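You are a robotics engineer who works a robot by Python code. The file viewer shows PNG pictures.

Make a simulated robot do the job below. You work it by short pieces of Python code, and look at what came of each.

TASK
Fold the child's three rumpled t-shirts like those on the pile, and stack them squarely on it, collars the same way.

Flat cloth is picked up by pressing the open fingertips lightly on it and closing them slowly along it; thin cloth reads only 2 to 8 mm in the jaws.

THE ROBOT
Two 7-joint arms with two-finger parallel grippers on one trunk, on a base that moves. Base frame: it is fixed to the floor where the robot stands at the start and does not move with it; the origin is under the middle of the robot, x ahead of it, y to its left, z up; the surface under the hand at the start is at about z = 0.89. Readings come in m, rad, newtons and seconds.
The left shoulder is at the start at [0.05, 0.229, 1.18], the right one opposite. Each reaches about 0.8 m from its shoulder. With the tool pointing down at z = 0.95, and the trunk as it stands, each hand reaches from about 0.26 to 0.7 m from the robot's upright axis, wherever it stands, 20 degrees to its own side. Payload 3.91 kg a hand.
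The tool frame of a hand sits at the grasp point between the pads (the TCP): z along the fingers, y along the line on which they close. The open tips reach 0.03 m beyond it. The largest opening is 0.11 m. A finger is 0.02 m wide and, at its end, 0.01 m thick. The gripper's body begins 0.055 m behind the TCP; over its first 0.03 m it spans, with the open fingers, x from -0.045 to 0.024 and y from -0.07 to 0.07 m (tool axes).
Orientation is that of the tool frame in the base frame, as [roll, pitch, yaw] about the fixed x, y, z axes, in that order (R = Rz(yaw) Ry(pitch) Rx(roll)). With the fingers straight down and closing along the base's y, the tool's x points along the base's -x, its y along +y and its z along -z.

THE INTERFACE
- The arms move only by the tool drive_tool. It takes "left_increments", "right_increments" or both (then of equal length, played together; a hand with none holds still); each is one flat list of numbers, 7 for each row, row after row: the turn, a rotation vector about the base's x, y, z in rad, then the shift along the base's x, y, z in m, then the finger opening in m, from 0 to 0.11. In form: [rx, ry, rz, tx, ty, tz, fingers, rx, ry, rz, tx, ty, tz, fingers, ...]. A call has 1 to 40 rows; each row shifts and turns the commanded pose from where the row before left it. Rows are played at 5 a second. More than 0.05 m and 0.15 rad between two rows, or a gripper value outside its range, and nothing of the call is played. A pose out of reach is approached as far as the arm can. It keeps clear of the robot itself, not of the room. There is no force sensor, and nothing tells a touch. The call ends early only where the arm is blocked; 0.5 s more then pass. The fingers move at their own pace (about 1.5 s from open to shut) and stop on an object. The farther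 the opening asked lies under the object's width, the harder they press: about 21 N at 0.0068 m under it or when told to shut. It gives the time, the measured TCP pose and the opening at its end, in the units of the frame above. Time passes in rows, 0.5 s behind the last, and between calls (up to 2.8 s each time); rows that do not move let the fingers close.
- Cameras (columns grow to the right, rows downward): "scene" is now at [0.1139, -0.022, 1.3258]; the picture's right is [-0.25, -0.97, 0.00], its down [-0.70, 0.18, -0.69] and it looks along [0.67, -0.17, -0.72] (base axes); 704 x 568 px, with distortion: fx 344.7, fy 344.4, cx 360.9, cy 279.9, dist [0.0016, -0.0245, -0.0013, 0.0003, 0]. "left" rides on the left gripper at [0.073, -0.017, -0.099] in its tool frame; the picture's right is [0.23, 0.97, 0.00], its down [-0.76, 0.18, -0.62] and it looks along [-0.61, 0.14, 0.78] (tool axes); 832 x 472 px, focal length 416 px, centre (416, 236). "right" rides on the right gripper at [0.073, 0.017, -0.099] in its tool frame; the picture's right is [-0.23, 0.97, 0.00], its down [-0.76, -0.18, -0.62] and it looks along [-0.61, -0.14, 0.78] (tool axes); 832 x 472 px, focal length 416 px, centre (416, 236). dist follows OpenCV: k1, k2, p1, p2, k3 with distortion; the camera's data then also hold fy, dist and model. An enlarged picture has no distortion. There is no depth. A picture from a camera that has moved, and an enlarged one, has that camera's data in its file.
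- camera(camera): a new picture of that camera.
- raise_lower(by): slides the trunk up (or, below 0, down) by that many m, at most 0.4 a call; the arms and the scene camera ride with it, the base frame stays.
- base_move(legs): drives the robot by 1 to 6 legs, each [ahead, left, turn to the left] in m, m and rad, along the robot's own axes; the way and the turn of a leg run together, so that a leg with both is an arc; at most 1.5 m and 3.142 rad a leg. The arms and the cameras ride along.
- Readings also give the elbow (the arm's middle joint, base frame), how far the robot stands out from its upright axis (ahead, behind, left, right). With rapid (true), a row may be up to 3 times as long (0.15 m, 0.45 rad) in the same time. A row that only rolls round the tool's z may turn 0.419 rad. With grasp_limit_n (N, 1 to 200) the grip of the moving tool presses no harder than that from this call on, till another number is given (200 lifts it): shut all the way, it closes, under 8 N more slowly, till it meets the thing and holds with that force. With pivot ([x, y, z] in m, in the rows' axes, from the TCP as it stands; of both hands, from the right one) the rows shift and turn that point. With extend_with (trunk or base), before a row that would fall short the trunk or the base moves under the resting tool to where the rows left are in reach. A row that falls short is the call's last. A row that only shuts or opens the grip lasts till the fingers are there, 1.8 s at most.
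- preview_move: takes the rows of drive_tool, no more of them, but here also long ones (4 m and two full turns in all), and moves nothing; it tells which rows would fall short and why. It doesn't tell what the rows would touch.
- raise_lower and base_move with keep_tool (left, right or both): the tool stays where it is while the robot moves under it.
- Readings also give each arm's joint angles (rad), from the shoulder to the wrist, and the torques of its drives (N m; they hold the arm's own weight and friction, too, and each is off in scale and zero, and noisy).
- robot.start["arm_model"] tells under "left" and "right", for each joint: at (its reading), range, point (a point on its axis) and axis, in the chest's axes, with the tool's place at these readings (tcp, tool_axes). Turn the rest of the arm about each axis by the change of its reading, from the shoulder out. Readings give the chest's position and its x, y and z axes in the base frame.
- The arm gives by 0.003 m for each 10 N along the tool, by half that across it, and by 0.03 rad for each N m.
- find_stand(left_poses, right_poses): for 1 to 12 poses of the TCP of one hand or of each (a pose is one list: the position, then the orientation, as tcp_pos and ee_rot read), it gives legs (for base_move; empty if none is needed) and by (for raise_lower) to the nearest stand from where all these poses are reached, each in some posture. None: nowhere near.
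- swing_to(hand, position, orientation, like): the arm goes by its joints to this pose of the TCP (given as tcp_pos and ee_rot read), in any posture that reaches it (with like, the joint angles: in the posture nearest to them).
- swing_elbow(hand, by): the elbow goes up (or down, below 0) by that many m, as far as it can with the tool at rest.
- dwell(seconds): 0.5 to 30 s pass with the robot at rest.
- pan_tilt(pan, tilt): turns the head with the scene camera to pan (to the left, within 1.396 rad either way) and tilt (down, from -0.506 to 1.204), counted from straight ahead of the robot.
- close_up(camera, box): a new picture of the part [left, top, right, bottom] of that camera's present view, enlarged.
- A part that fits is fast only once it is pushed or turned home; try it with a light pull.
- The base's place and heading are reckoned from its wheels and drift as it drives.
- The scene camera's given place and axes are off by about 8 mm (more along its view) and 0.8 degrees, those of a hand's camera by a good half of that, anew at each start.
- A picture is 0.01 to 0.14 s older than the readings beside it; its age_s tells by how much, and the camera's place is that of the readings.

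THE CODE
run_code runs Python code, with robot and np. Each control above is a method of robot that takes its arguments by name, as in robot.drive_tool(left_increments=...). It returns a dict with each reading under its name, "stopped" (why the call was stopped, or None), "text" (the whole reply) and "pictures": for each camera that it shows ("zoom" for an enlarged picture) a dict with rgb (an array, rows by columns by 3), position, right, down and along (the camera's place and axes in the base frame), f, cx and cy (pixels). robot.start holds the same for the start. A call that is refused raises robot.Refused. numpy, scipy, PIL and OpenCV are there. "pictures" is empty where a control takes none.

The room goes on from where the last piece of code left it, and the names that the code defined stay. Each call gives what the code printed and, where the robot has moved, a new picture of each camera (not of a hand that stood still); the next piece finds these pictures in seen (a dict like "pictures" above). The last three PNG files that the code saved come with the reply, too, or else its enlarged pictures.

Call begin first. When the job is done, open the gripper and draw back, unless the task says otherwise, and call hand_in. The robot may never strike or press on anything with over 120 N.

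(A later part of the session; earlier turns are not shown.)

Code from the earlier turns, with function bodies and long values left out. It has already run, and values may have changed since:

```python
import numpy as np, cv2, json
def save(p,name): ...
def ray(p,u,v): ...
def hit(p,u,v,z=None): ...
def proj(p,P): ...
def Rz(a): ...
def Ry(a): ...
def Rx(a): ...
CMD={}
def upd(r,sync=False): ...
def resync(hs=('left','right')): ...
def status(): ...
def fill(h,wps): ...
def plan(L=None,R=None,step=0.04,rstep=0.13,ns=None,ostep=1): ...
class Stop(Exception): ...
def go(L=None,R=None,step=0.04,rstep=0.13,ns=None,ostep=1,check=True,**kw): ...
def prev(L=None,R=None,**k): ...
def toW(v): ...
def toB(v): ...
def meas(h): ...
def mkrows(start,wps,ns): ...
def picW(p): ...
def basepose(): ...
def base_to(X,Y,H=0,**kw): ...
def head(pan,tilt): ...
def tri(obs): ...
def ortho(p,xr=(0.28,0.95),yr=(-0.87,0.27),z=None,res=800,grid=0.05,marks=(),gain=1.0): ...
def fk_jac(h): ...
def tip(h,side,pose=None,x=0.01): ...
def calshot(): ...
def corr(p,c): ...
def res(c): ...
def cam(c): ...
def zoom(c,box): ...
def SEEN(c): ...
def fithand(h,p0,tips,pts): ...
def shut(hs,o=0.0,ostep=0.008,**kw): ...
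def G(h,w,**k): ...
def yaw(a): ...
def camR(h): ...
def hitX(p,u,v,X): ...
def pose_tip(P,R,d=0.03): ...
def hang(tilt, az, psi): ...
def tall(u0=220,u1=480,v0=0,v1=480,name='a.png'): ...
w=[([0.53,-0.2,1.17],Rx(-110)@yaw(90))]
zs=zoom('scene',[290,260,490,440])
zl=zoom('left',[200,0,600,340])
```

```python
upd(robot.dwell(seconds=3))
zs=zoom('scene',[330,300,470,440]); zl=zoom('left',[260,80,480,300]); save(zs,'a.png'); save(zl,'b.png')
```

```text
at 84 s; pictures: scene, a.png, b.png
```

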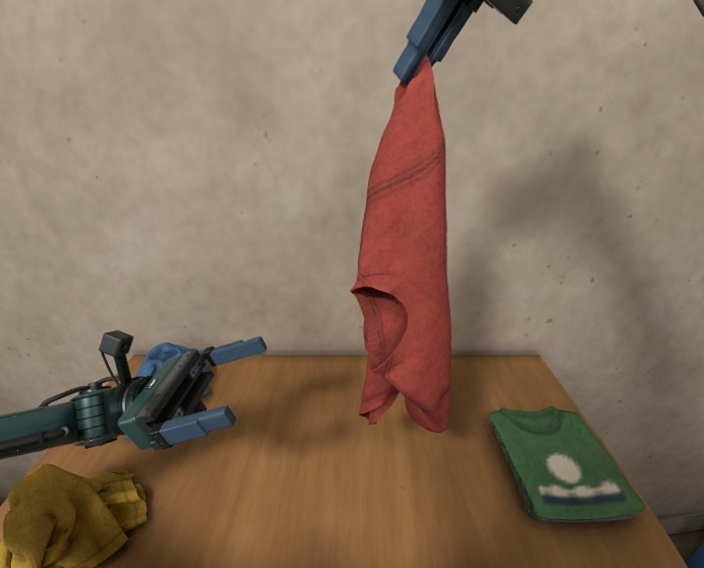

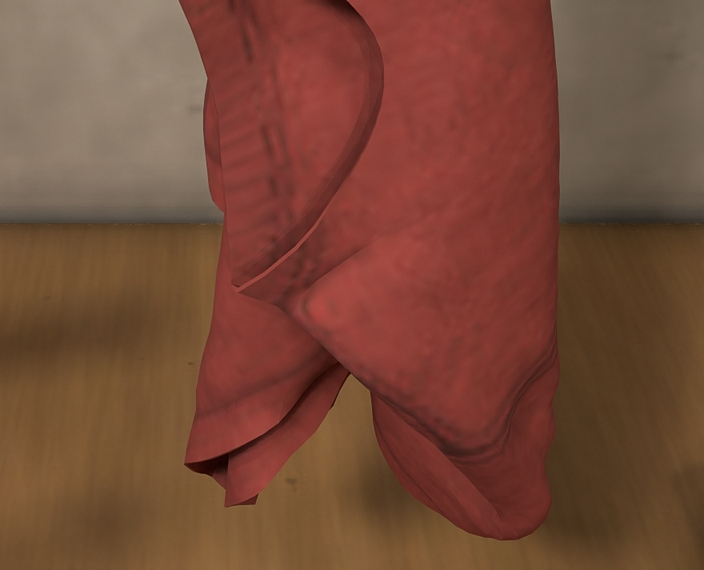

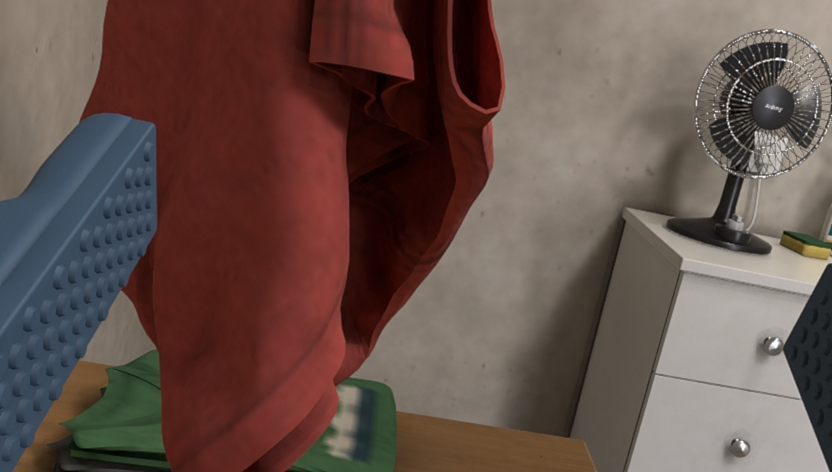

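```python
print(tri([(zs,238,290),(zl,492,112)]))
def epi(p,u,v,q,Xs):
    for X in Xs:
        P=hitX(p,u,v,X); print('  ',P,proj(q,P)[0].round(0))
for uv in [(300,325),(400,407),(470,452)]:
    print(uv); epi(zs,*uv,zl,np.arange(0.52,0.6,0.01))
```

```text
(array([ 0.5221, -0.3697,  1.1927]), [0.0003, 0.0003])
(300, 325)
   [ 0.52   -0.3871  1.1827] [488. 138.]
   [ 0.53   -0.3879  1.1738] [453. 158.]
   [ 0.54   -0.3887  1.1648] [419. 178.]
   [ 0.55   -0.3895  1.1559] [385. 198.]
   [ 0.56   -0.3904  1.147 ] [351. 217.]
   [ 0.57   -0.3912  1.138 ] [318. 236.]
   [ 0.58   -0.392   1.1291] [285. 255.]
   [ 0.59   -0.3928  1.1202] [252. 273.]
(400, 407)
   [ 0.52   -0.4168  1.1527] [467. 209.]
   [ 0.53   -0.4186  1.1428] [436. 229.]
   [ 0.54   -0.4204  1.1329] [405. 248.]
   [ 0.55   -0.4222  1.1229] [374. 266.]
   [ 0.56  -0.424  1.113] [345. 285.]
   [ 0.57   -0.4258  1.1031] [315. 303.]
   [ 0.58   -0.4276  1.0932] [287. 320.]
   [ 0.59   -0.4294  1.0832] [258. 338.]
(470, 452)
   [ 0.52   -0.4383  1.1355] [457. 241.]
   [ 0.53   -0.4408  1.125 ] [427. 259.]
   [ 0.54   -0.4433  1.1145] [399. 278.]
   [ 0.55   -0.4458  1.104 ] [370. 295.]
   [ 0.56   -0.4484  1.0935] [343. 313.]
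   [ 0.57   -0.4509  1.083 ] [316. 330.]
   [ 0.58   -0.4534  1.0725] [289. 347.]
   [ 0.59   -0.4559  1.062 ] [264. 363.]
at 84 s; pictures: none, as the robot has not moved
```

```python
Rg=Rx(-118)@yaw(90); d=Rg[:,2]; Pg=np.array([0.524,-0.42,1.146])
w=[(pose_tip(Pg-0.07*d,Rg),Rg,0.045),(pose_tip(Pg+0.022*d,Rg),)]
print(prev(L=w)); G('left',w,step=[0.03,0.015]); status()
save(zoom('scene',[300,300,470,440]),'a.png')
```

```text
every row is in reach
left p [ 0.5224 -0.4114  1.143 ] err [-0.0016  0.0015  0.0008] rerr 0.006 open 0.0445 q [ 1.15  0.5  -1.67  1.53  0.67  0.91 -2.57] elb [ 0.38 -0.04  1.15]
right p [ 0.5904 -0.4143  1.5068] err [-0.001   0.0006  0.0022] rerr 0.001 open 0.0032 q [ 2.13  0.22 -1.06  0.82 -1.37  1.79 -2.81] elb [ 0.31 -0.67  1.44]
t 87.0 base [0.0364, -0.3653, -0.101] chest [0.0356, -0.3638, 1.2712]
at 87 s; pictures: scene, left, a.png
```

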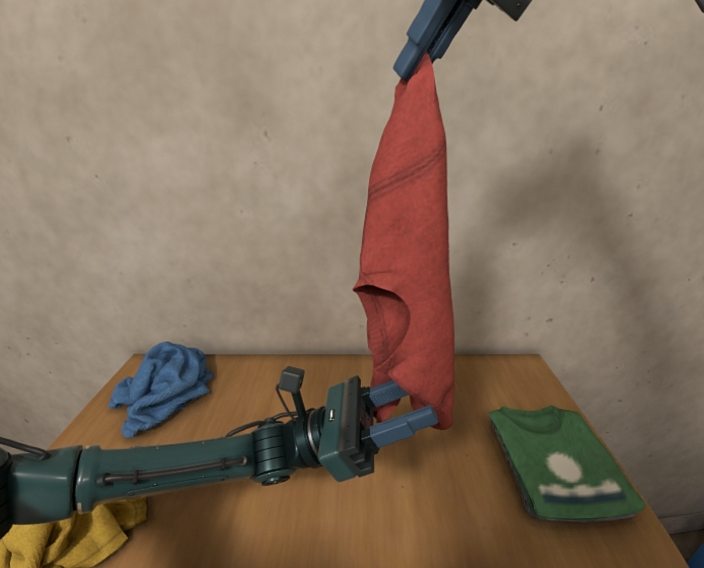

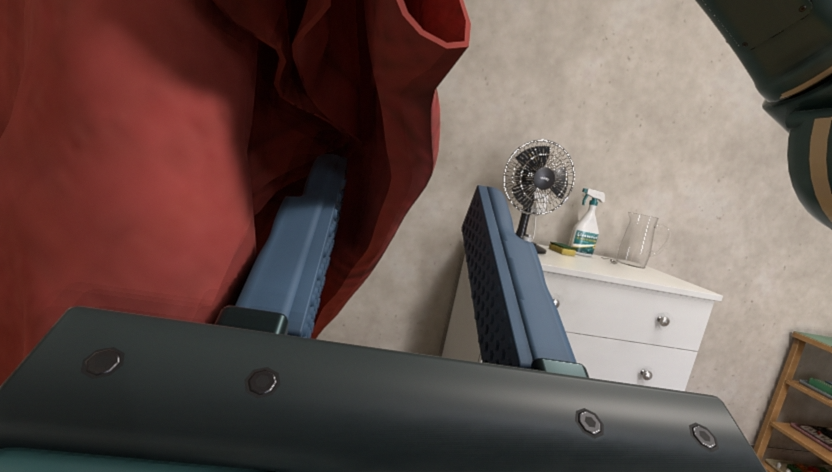

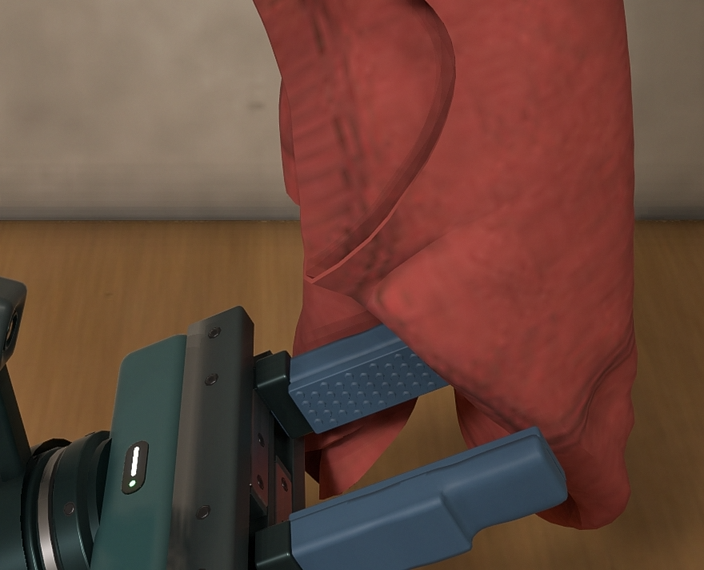

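```python
shut('left')
def TP(P,R,o=None): return (pose_tip(P,R),R,o)
Rr=hang(30,70,0)
wl=[TP([0.54,-0.33,1.25],Rx(-80)@yaw(90)),TP([0.56,-0.27,1.42],Rx(-40)@yaw(90))]
wr=[TP([0.6,-0.53,1.42],hang(35,60,20)),TP([0.58,-0.53,1.27],Rr)]
print(prev(L=wl,R=wr))
go(L=wl,R=wr); 
save(cam('scene'),'a.png')
G('right',[(None,None,0.06),(None,None,0.06)],ns=[1,1])
G('right',[TP([0.56,-0.6,1.3],Rr)]); upd(robot.dwell(seconds=2)); status()
```

```text
open [0.003]
every row is in reach
left p [ 0.5563 -0.2477  1.4406] err [-0.0037  0.003  -0.0024] rerr 0.005 open 0.003 q [ 2.5   0.48 -2.17  1.13 -0.22  1.48 -1.  ] elb [ 0.3  -0.03  1.49]
right p [ 0.5531 -0.6125  1.3276] err [-0.0018  0.0016  0.0016] rerr 0.007 open 0.0594 q [ 1.71  0.93 -1.03  1.52 -1.22  1.76 -2.39] elb [ 0.23 -0.85  1.31]
t 98.6 base [0.0364, -0.3653, -0.101] chest [0.0356, -0.3638, 1.2712]
at 99 s; pictures: scene, right, left, a.png
```

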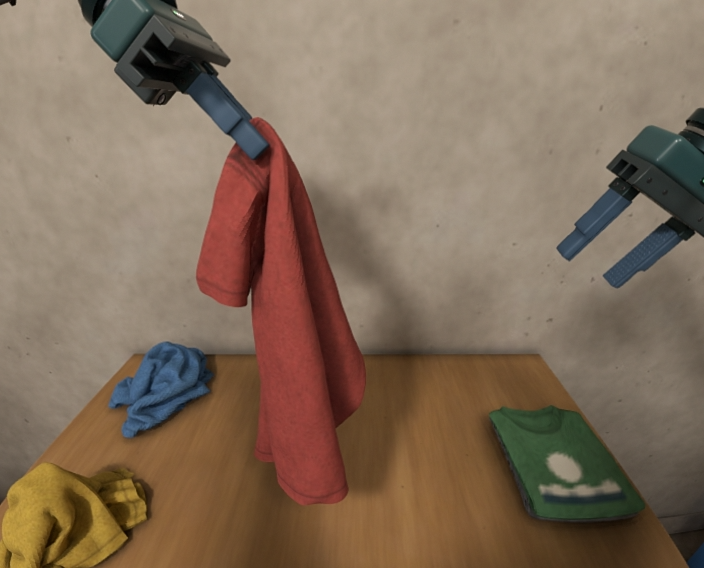

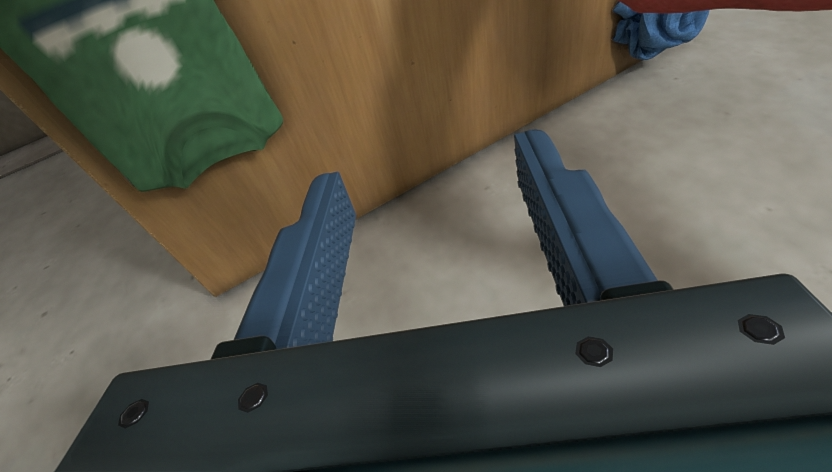

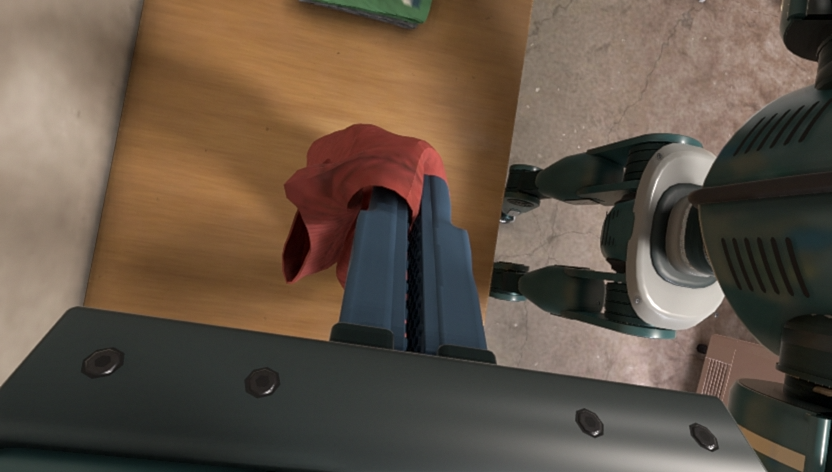

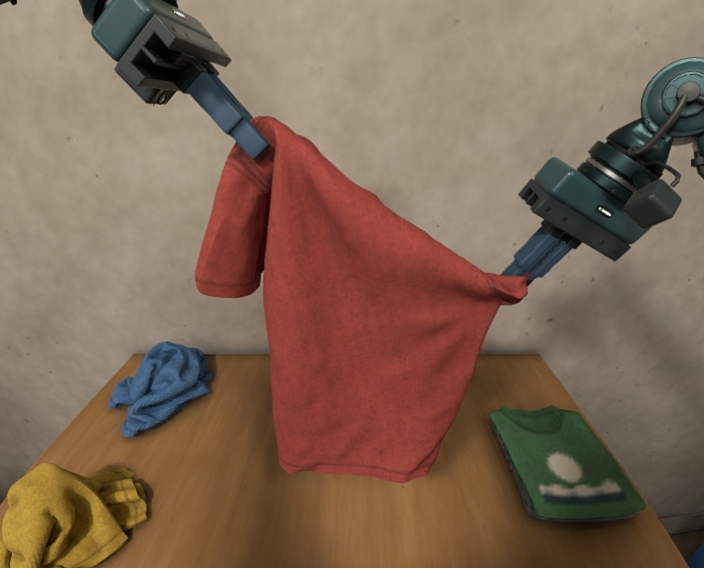

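```python
wl=[TP([0.56,-0.27,1.42],hang(25,-90,10))]
wr=[TP([0.56,-0.56,1.2],Rx(100)@yaw(-90),0.11)]
print(prev(L=wl,R=wr))
go(L=wl,R=wr); upd(robot.dwell(seconds=3)); status()
zs=tall(150,430,80,530)
```

```text
every row is in reach
left p [ 0.5584 -0.2558  1.4489] err [-0.0016  0.0016  0.0017] rerr 0.008 open 0.003 q [ 2.39  0.36 -1.9   0.95 -0.58  1.74 -2.25] elb [ 0.32 -0.07  1.48]
right p [ 0.5599 -0.5899  1.1957] err [-0.0001 -0.0003  0.0009] rerr 0.008 open 0.1095 q [ 0.96  1.04 -1.04  1.42 -0.09  1.28 -1.68] elb [ 0.18 -0.87  1.18]
t 108.4 base [0.0364, -0.3653, -0.101] chest [0.0359, -0.3638, 1.2706]
at 109 s; pictures: scene, right, left, a.png
```

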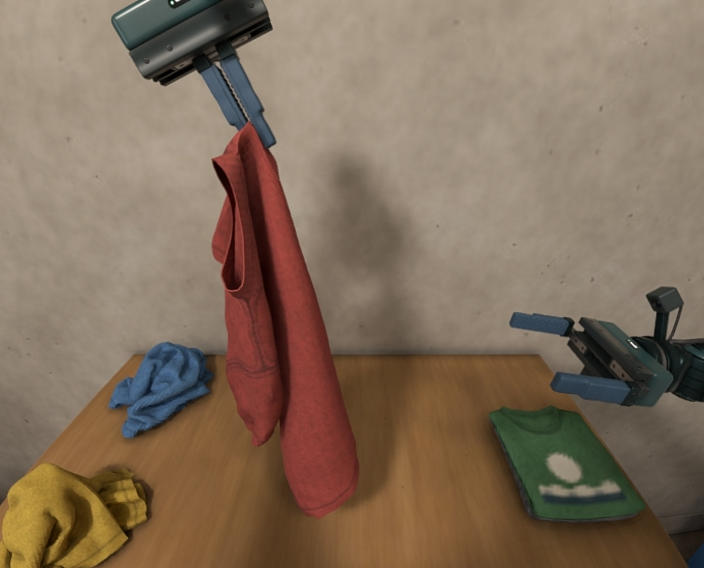

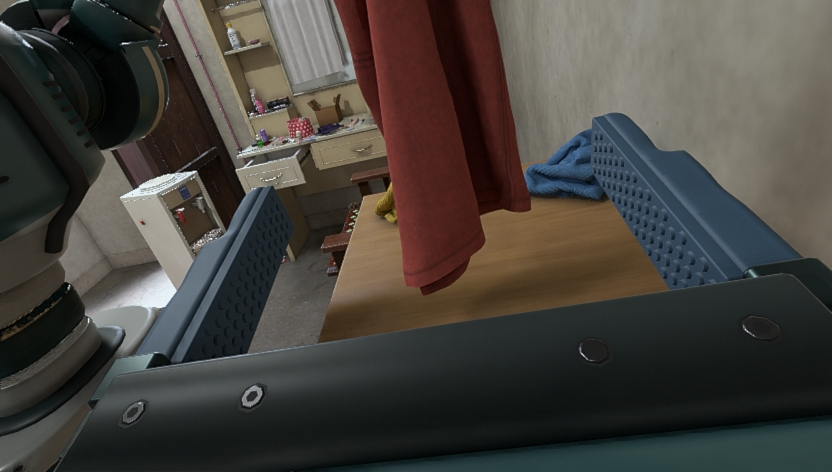

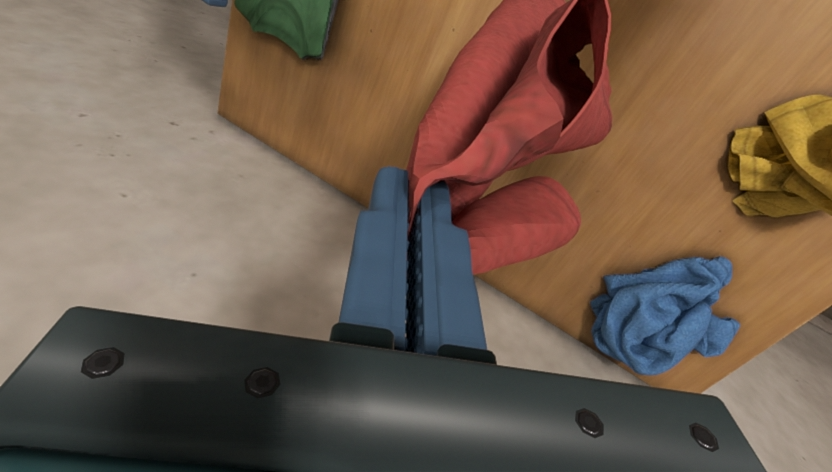

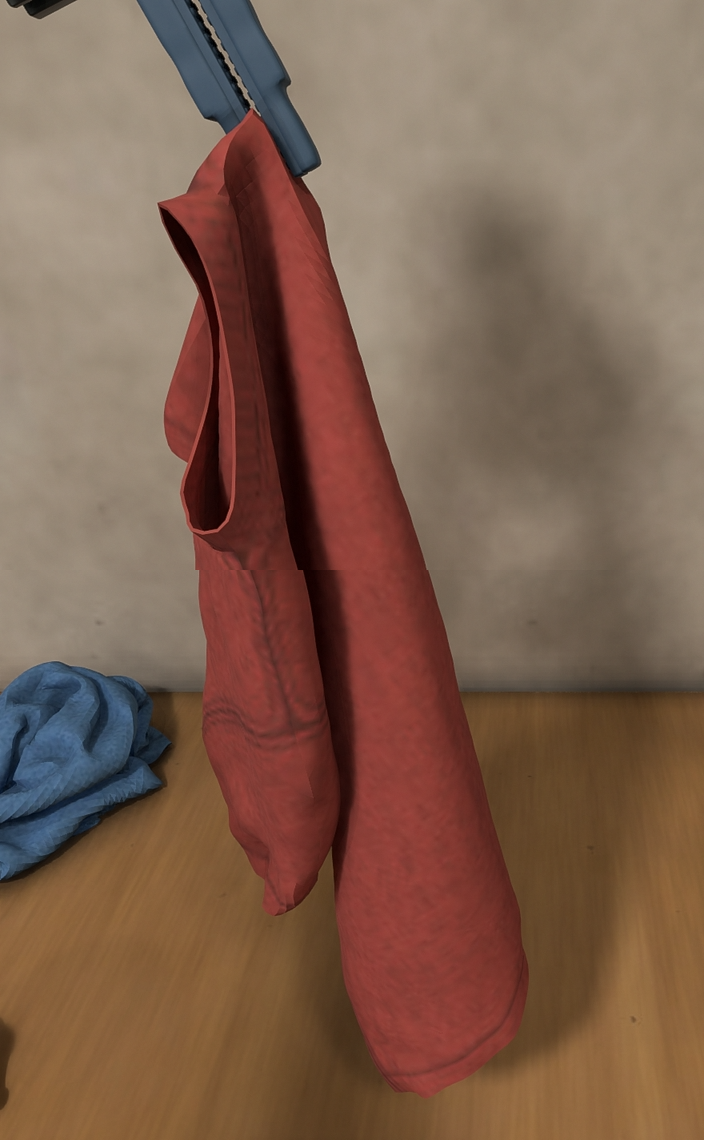

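```python
Rl=CMD['left'][1]
wl=[TP([0.59,-0.27,1.44],Rz(85)@Rl)]
wr=[TP([0.56,-0.52,1.22],Rx(105)@yaw(-90),0.11)]
print(prev(L=wl,R=wr))
go(L=wl,R=wr,rstep=0.08); upd(robot.dwell(seconds=4)); status()
zs=zoom('scene',[240,200,440,400]); zl=zoom('right',[240,0,600,300]); save(zs,'a.png'); save(zl,'b.png')
```

```text
every row is in reach
left p [ 0.5759 -0.2683  1.47  ] err [-0.0014  0.0006  0.0028] rerr 0.005 open 0.003 q [ 2.63  0.22 -2.11  1.09 -0.84  1.54 -0.78] elb [ 0.27 -0.11  1.53]
right p [ 0.5591 -0.5504  1.2134] err [-0.0009 -0.0014  0.0012] rerr 0.006 open 0.1095 q [ 0.97  1.   -1.04  1.5  -0.02  1.17 -1.71] elb [ 0.19 -0.86  1.18]
t 118.8 base [0.0364, -0.3653, -0.101] chest [0.0366, -0.3637, 1.2708]
at 119 s; pictures: scene, right, left, a.png, b.png
```

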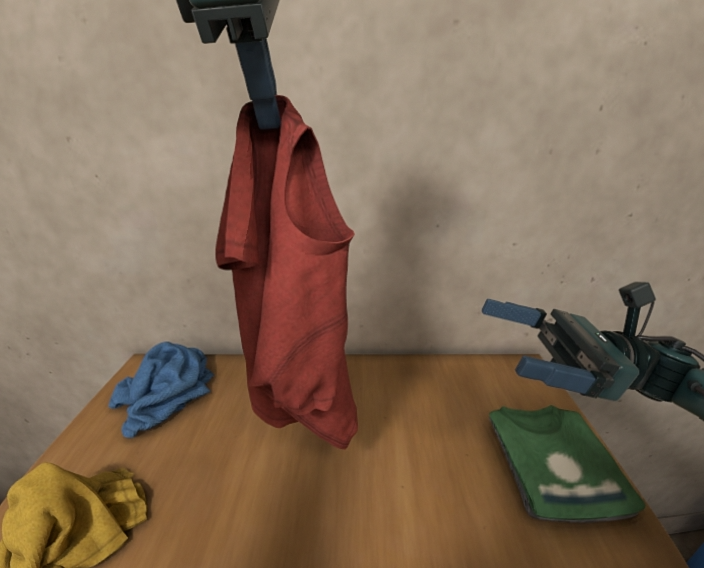

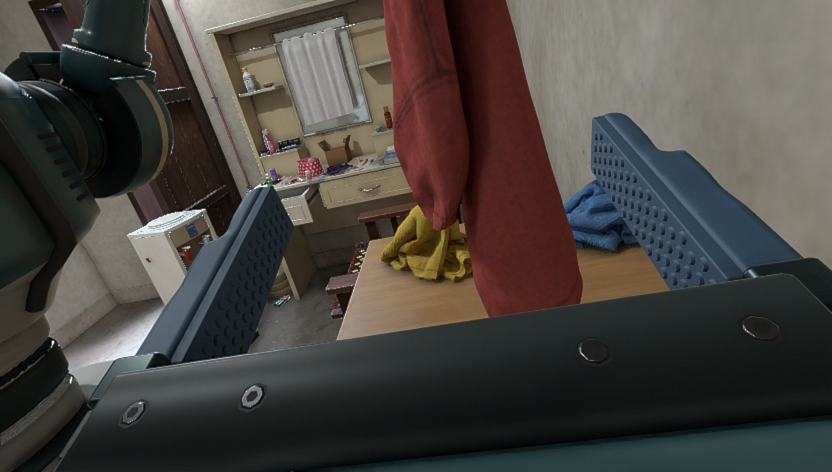

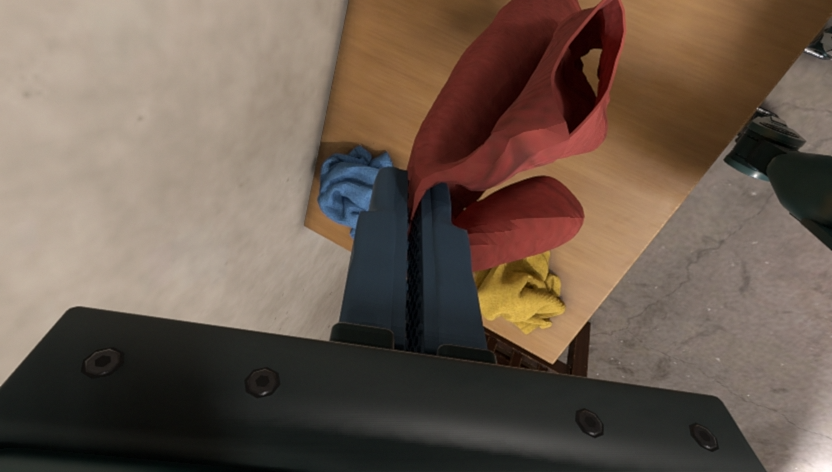

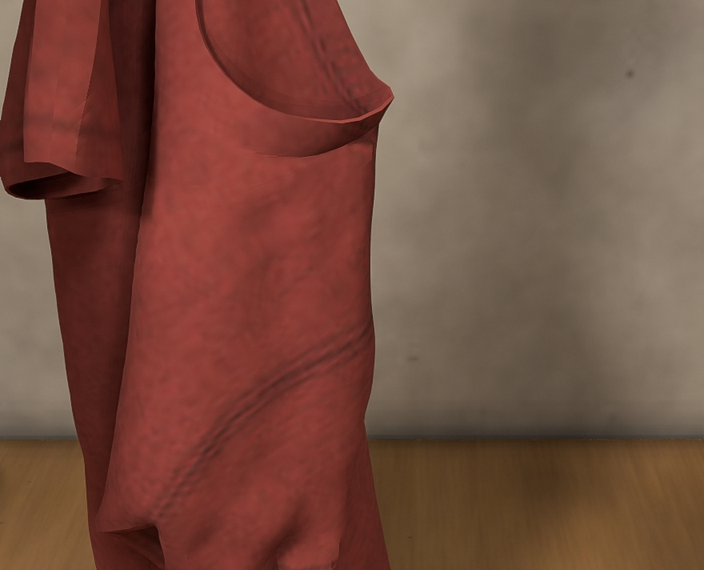

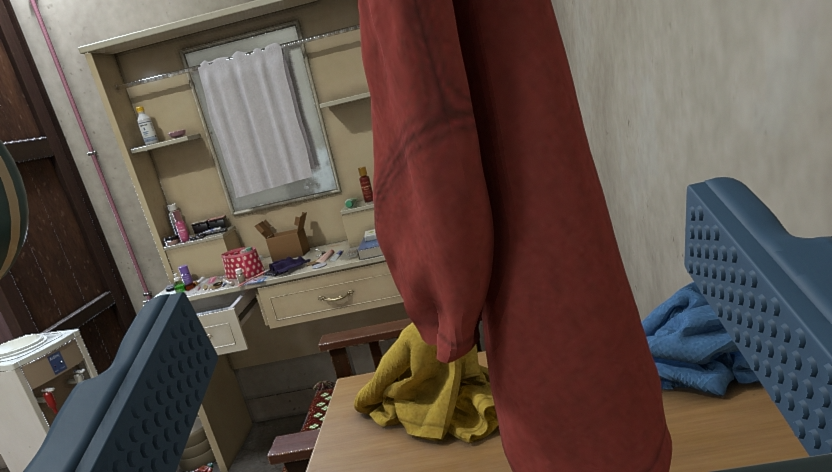

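```python
J,e=tri([(zs,374,325),(zl,455,113)]); print(J,e)
epi(zs,372,230,zl,np.arange(0.52,0.58,0.01))
print(hitX(zs,392,98,J[0]-0.025))
```

```text
[ 0.5691 -0.3409  1.2418] [0.0042, 0.0042]
   [ 0.52   -0.3439  1.3047] [309.  -6.]
   [ 0.53   -0.3433  1.2999] [335.   1.]
   [ 0.54   -0.3427  1.295 ] [361.   8.]
   [ 0.55   -0.3421  1.2902] [386.  15.]
   [ 0.56   -0.3415  1.2854] [412.  21.]
   [ 0.57   -0.3409  1.2806] [437.  28.]
[ 0.5441 -0.3504  1.3441]
at 119 s; pictures: none, as the robot has not moved
```

```python
Rg=Rx(90)@yaw(-90); d=Rg[:,2]; Pg=np.array([0.562,-0.341,1.272])
w=[TP(Pg-0.06*d,Rg,0.05),TP(Pg+0.024*d,Rg)]
G('right',w,step=[0.03,0.012]); status()
save(zoom('scene',[260,200,460,400]),'a.png')
```

```text
left p [ 0.5759 -0.2685  1.47  ] err [-0.0015  0.0004  0.0028] rerr 0.005 open 0.003 q [ 2.63  0.21 -2.11  1.08 -0.84  1.54 -0.78] elb [ 0.27 -0.11  1.53]
right p [ 0.5611 -0.3482  1.2741] err [-0.0009 -0.0012  0.0021] rerr 0.003 open 0.0503 q [ 1.37  0.67 -1.28  1.66 -0.38  0.64 -1.28] elb [ 0.29 -0.8   1.22]
t 121.6 base [0.0364, -0.3653, -0.101] chest [0.0364, -0.3647, 1.2695]
at 122 s; pictures: scene, right, a.png
```

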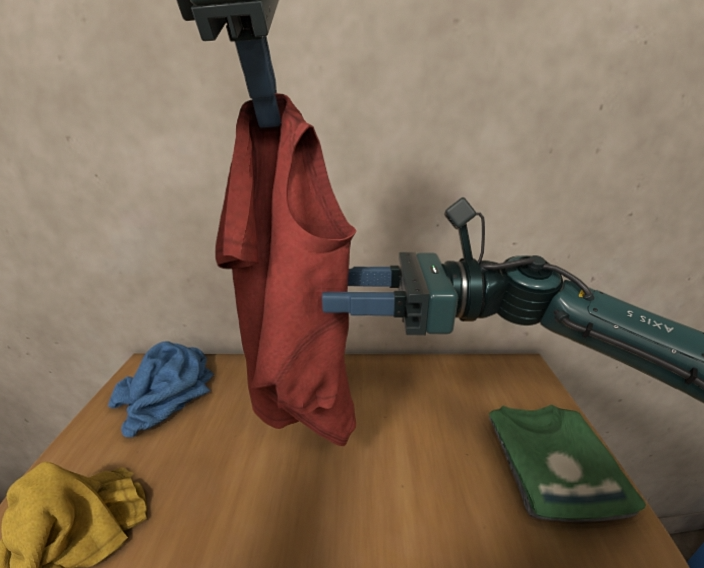

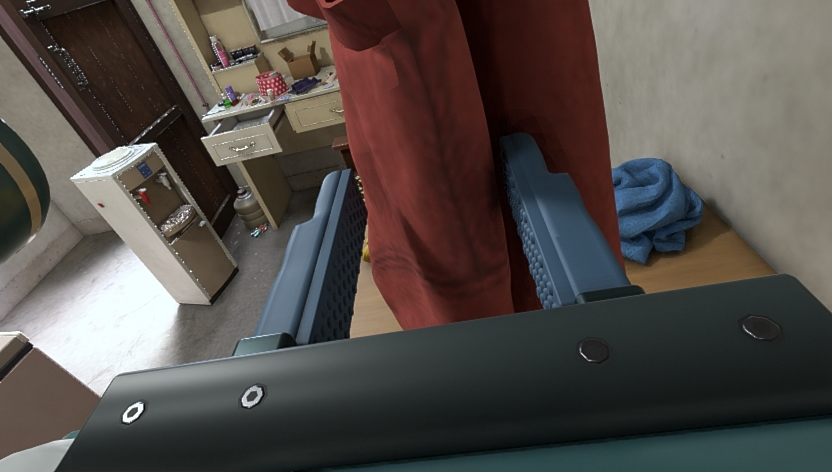

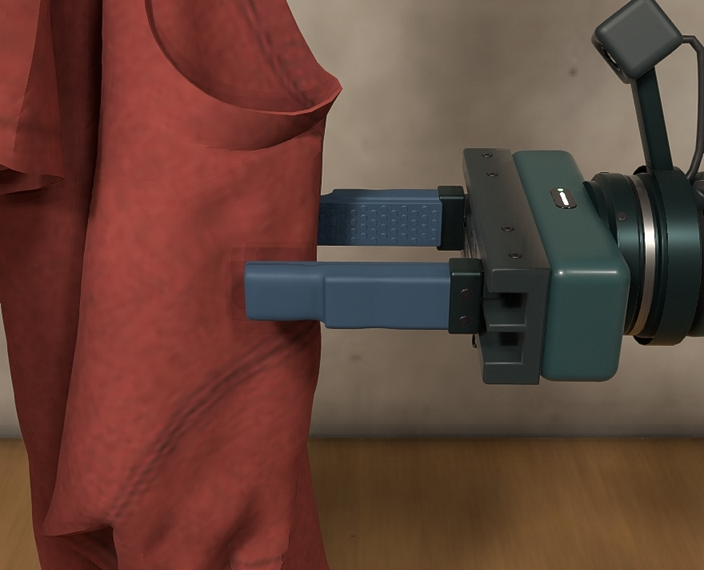

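```python
shut('right')
def two(X,Yc,Z,half,fw=30,inw=15):
    return TP([X,Yc+half,Z],Ry(-fw)@Rx(-inw)@yaw(90)),TP([X,Yc-half,Z],Ry(-fw)@Rx(inw)@yaw(-90))
a,b=two(0.6,-0.35,1.38,0.10)
wl=[TP([0.59,-0.25,1.42],Ry(-28)@Rx(-10)@yaw(90)),a]; wr=[TP([0.58,-0.40,1.32],Ry(-15)@Rx(55)@yaw(-90)),b]
print(prev(L=wl,R=wr))
go(L=wl,R=wr,rstep=0.1); upd(robot.dwell(seconds=1.5)); status()
save(zoom('scene',[160,120,540,500]),'a.png')
```

```text
open [0.0026]
every row is in reach
left p [ 0.584  -0.2426  1.4071] err [-0.0015 -0.0004  0.002 ] rerr 0.003 open 0.003 q [ 2.59  0.52 -2.1   1.48 -0.92  1.18 -0.82] elb [ 0.27 -0.02  1.5 ]
right p [ 0.5838 -0.4593  1.4063] err [-0.0017 -0.0016  0.0012] rerr 0.008 open 0.0026 q [ 2.39  0.54 -1.8   1.47 -1.15  1.33 -0.7 ] elb [ 0.24 -0.76  1.47]
t 135.2 base [0.0364, -0.3653, -0.101] chest [0.0355, -0.3634, 1.2703]
at 135 s; pictures: scene, right, left, a.png
```

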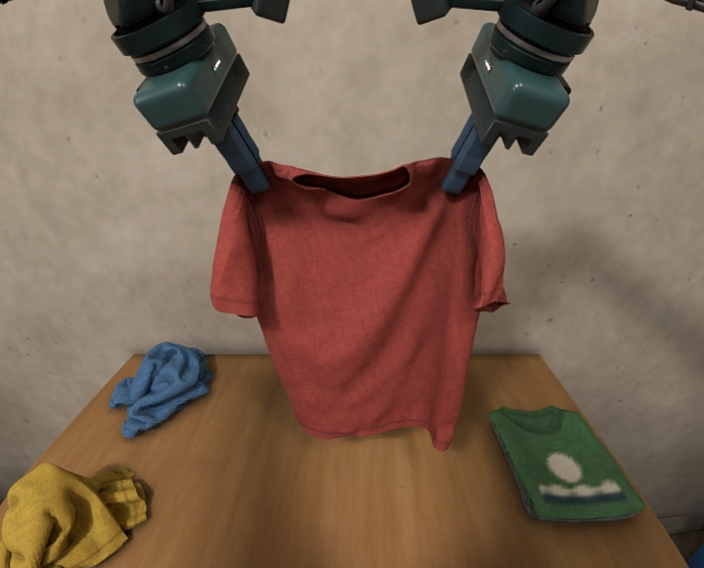

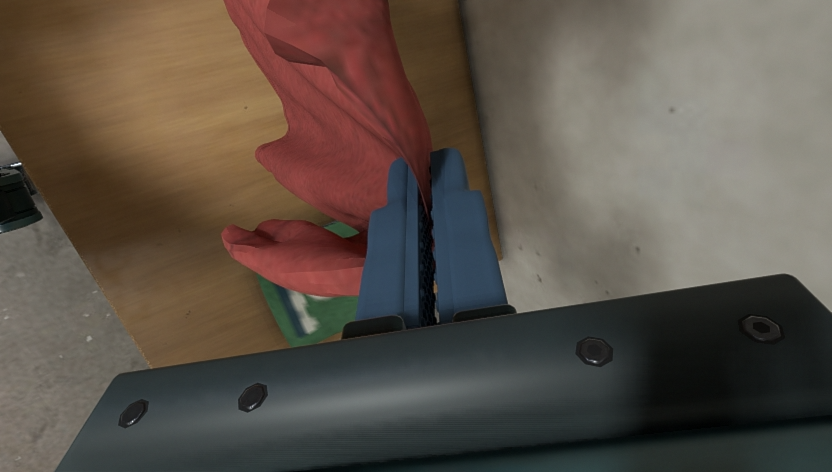

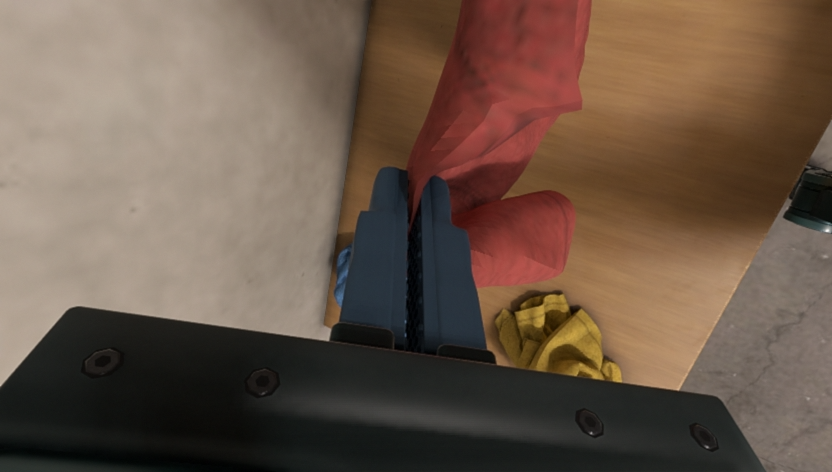

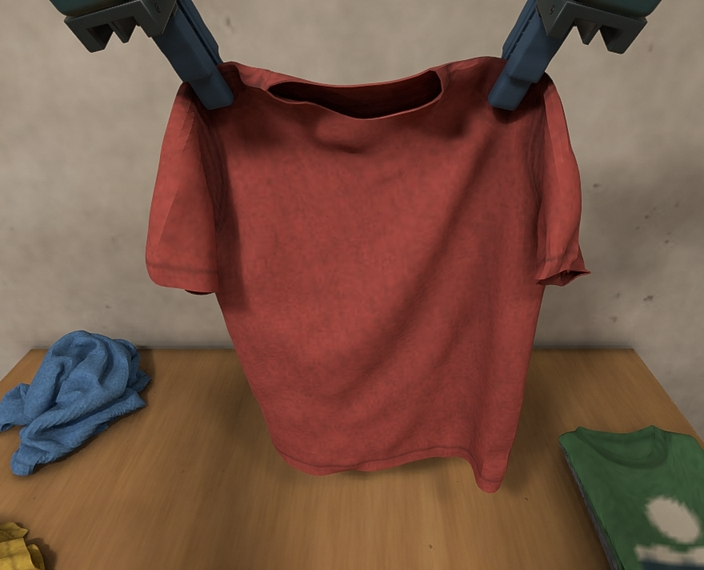

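```python
a,b=two(0.58,-0.35,1.33,0.109,fw=0,inw=5)
print(prev(L=[a],R=[b]))
a2,b2=two(0.52,-0.35,1.33,0.109,fw=-25,inw=20)
print(prev(L=[a2],R=[b2]))
go(L=[a],R=[b],rstep=0.1); upd(robot.dwell(seconds=1)); status()
save(zoom('scene',[160,160,540,540]),'a.png')
```

```text
every row is in reach
every row is in reach
left p [ 0.5779 -0.2388  1.3612] err [-0.0021 -0.0004  0.0013] rerr 0.004 open 0.003 q [ 2.4   0.29 -2.14  1.09 -0.69  1.69 -0.93] elb [ 0.32 -0.09  1.49]
right p [ 0.5784 -0.461   1.3615] err [-0.0016  0.0006  0.0016] rerr 0.006 open 0.0026 q [ 2.25  0.3  -1.83  1.06 -0.92  1.79 -0.81] elb [ 0.29 -0.69  1.45]
t 138.7 base [0.0363, -0.3653, -0.101] chest [0.0367, -0.3641, 1.2716]
at 139 s; pictures: scene, right, left, a.png
```

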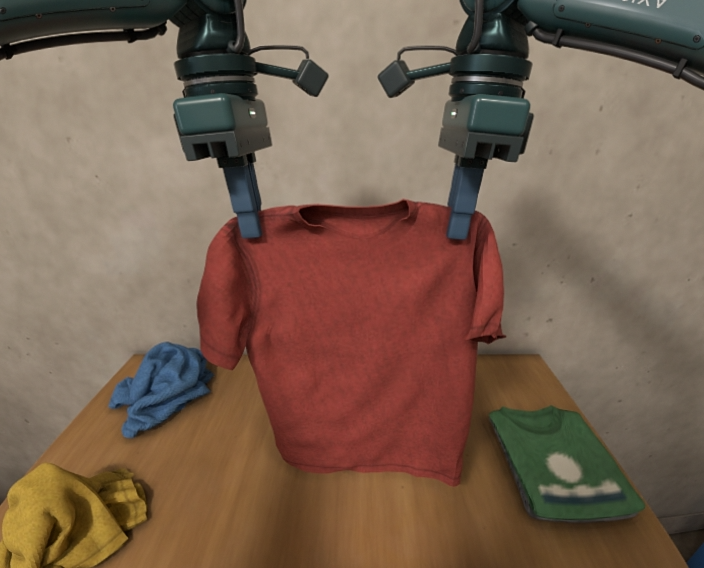

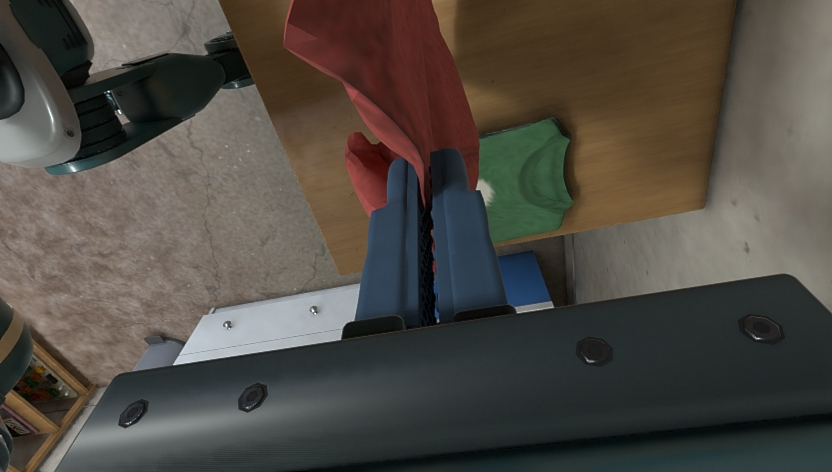

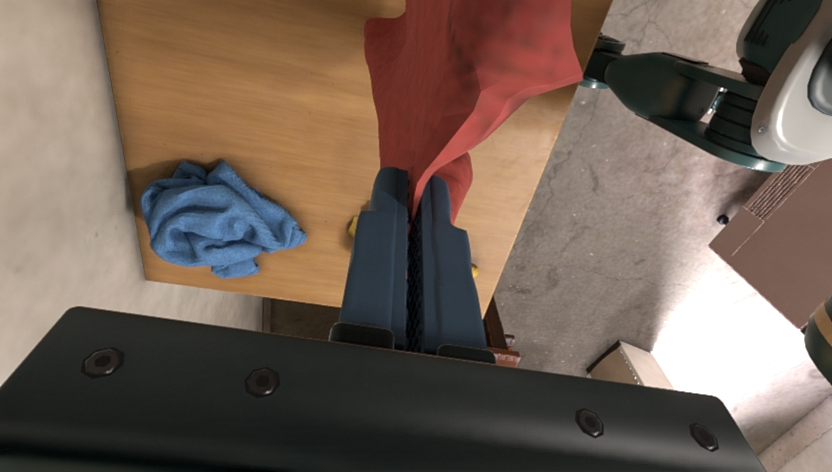

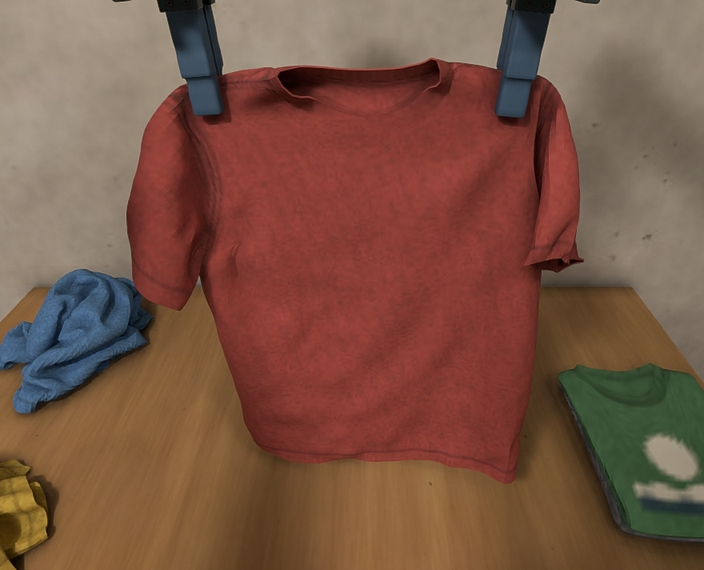

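```python
print(hitX(SEEN('scene'),370,472,0.58))
go(L=[a2],R=[b2],rstep=0.1); upd(robot.dwell(seconds=1))
save(zoom('scene',[160,160,540,540]),'a.png')
a,b=two(0.58,-0.35,1.33,0.109,fw=0,inw=5)
go(L=[a],R=[b],rstep=0.1); upd(robot.dwell(seconds=1))
save(zoom('scene',[440,240,540,360]),'b.png')
pts=[(0.78,1.33,10),(0.78,1.25,15),(0.70,1.17,20),(0.55,1.05,30),(0.44,0.97,35),(0.39,0.905,35)]
W=[two(x,-0.35,z,0.109,fw=f,inw=5) for x,z,f in pts]
print(prev(L=[w[0] for w in W],R=[w[1] for w in W]))
```

```text
[ 0.58   -0.3706  0.9374]
left hand would fall short: row 2, 3 (row 2: the arm is stretched; short by 0.101 m and 0.07 rad; another posture of the arm reaches the last pose; with extend_with the robot looks for a place from which the rows are in reach)
right hand would fall short: row 1, 2, 3 (row 1: the arm is stretched; short by 0.007 m and 0.0 rad; another posture of the arm reaches the last pose; with extend_with the robot looks for a place from which the rows are in reach)
at 146 s; pictures: scene, a.png, b.png
```

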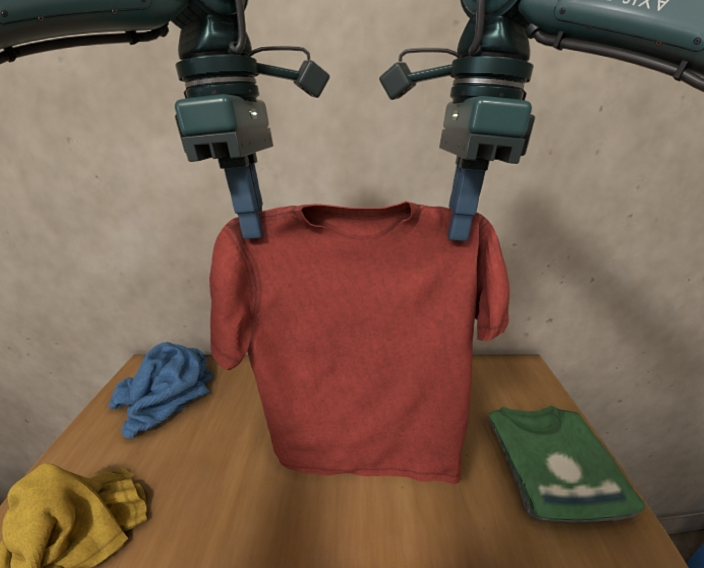

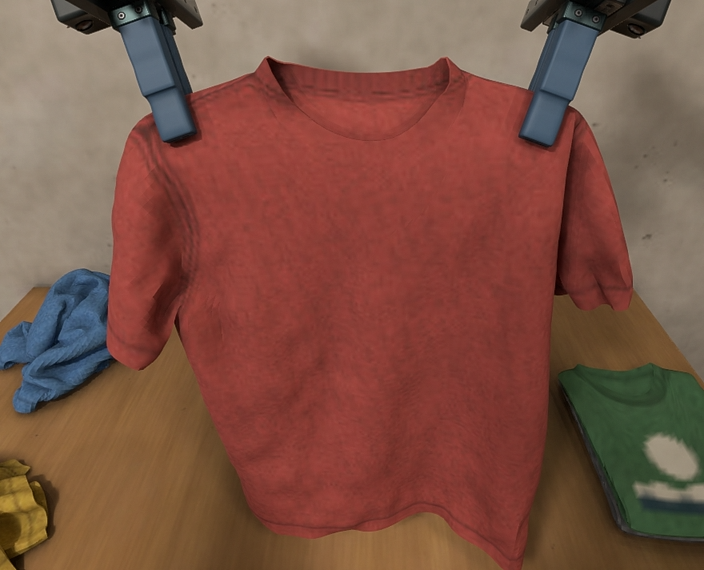

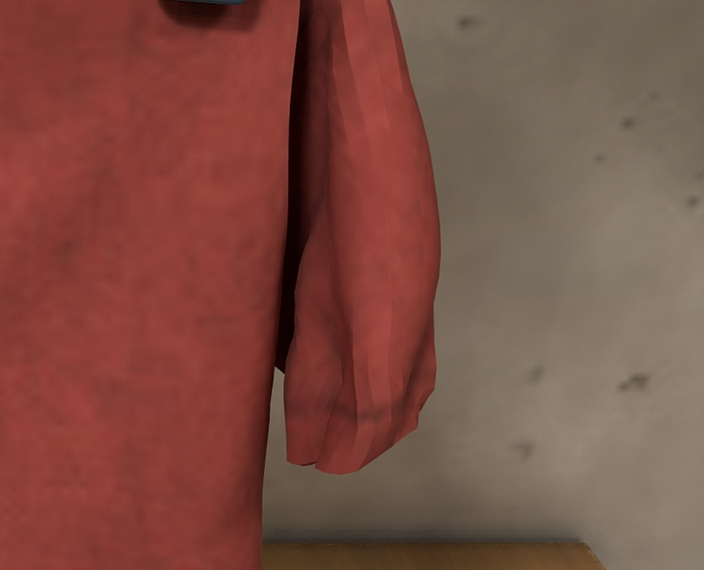

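```python
base_to(0.14,-0.355,0)
pts=[(0.76,1.31,15),(0.79,1.29,20),(0.785,1.27,20),(0.72,1.225,15),(0.60,1.13,10)]
W=[two(x,-0.35,z,0.109,fw=f,inw=8) for x,z,f in pts]
print(prev(L=[w[0] for w in W],R=[w[1] for w in W]))
go(L=[w[0] for w in W[:2]],R=[w[1] for w in W[:2]],step=0.02); upd(robot.dwell(seconds=2)); head(0,0.7)
save(cam('scene'),'a.png')
go(L=[w[0] for w in W[2:]],R=[w[1] for w in W[2:]],step=0.02); status()
```

```text
base [ 0.1371 -0.3521  0.0304] None
every row is in reach
left p [ 0.5935 -0.2366  1.1576] err [-0.0013  0.0002 -0.0017] rerr 0.002 open 0.003 q [ 2.27  0.56 -2.21  1.89 -1.15  1.02 -0.5 ] elb [ 0.4  -0.01  1.44]
right p [ 0.596  -0.4636  1.1582] err [ 0.0012 -0.0004 -0.0011] rerr 0.002 open 0.0026 q [ 2.13  0.61 -2.02  1.88 -1.26  1.14 -0.44] elb [ 0.34 -0.78  1.4 ]
t 157.6 base [0.1013, -0.3641, -0.1] chest [0.1017, -0.3657, 1.2712]
at 158 s; pictures: scene, right, left, a.png
```

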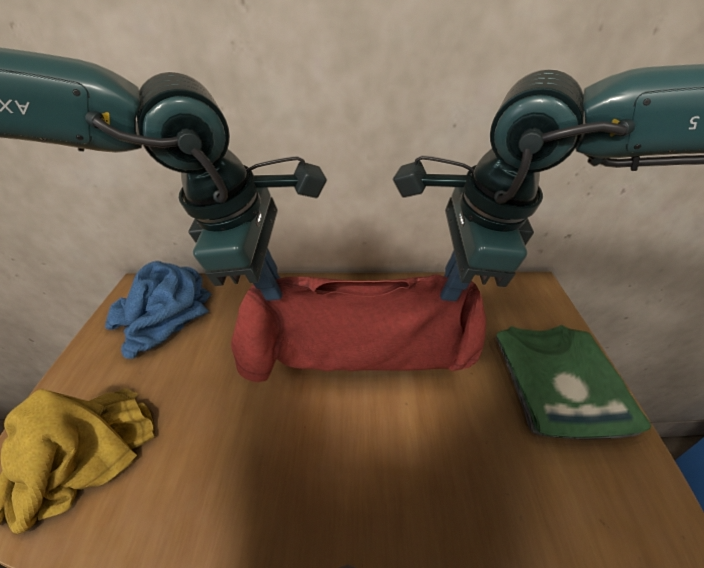

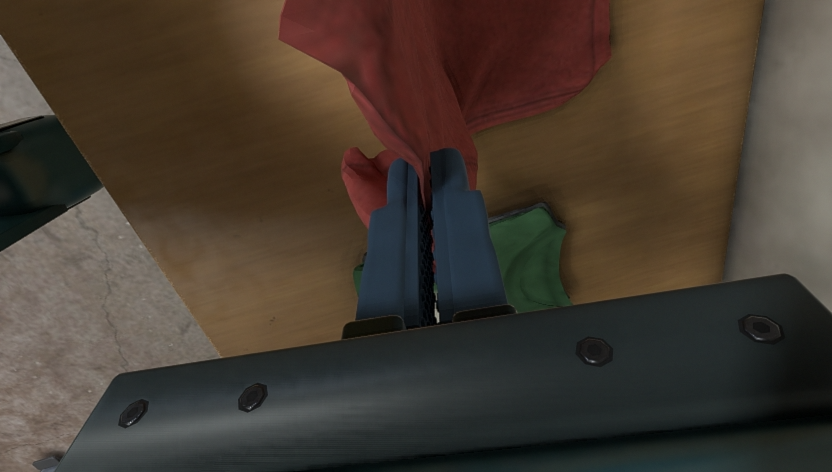

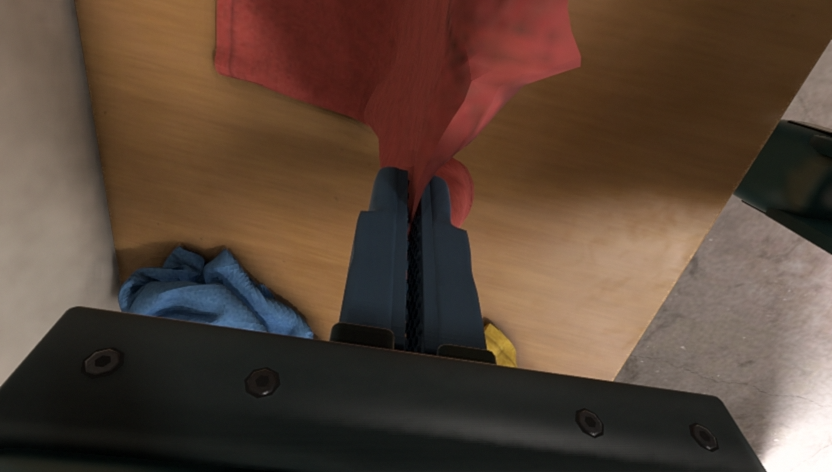

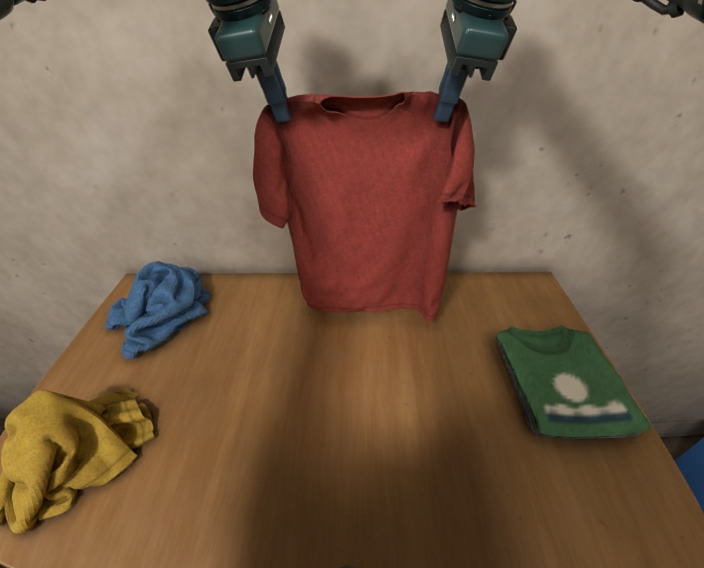

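```python
base_to(0.05,-0.355,0,keep_tool='both')
pts=[(0.53,1.06,0),(0.48,1.01,0),(0.43,0.96,10),(0.39,0.905,30)]
W=[two(x,-0.35,z,0.109,fw=f,inw=8) for x,z,f in pts]
print(prev(L=[w[0] for w in W],R=[w[1] for w in W]))
go(L=[w[0] for w in W[:2]],R=[w[1] for w in W[:2]],step=0.02); head(0,0.85); status()
```

```text
base [ 0.0496 -0.3543 -0.1988] None
every row is in reach
left p [ 0.4795 -0.2358  1.0415] err [-0.0005  0.0011  0.0018] rerr 0.004 open 0.003 q [ 1.96  0.58 -2.2   1.88 -1.29  0.97 -0.46] elb [ 0.35 -0.01  1.36]
right p [ 0.4792 -0.4631  1.0404] err [-0.0008  0.      0.0007] rerr 0.004 open 0.0026 q [ 1.89  0.56 -2.11  1.87 -1.34  1.03 -0.41] elb [ 0.28 -0.76  1.35]
t 166.7 base [0.0137, -0.3575, -0.104] chest [0.0129, -0.3589, 1.2718]
at 167 s; pictures: scene, right, left
```

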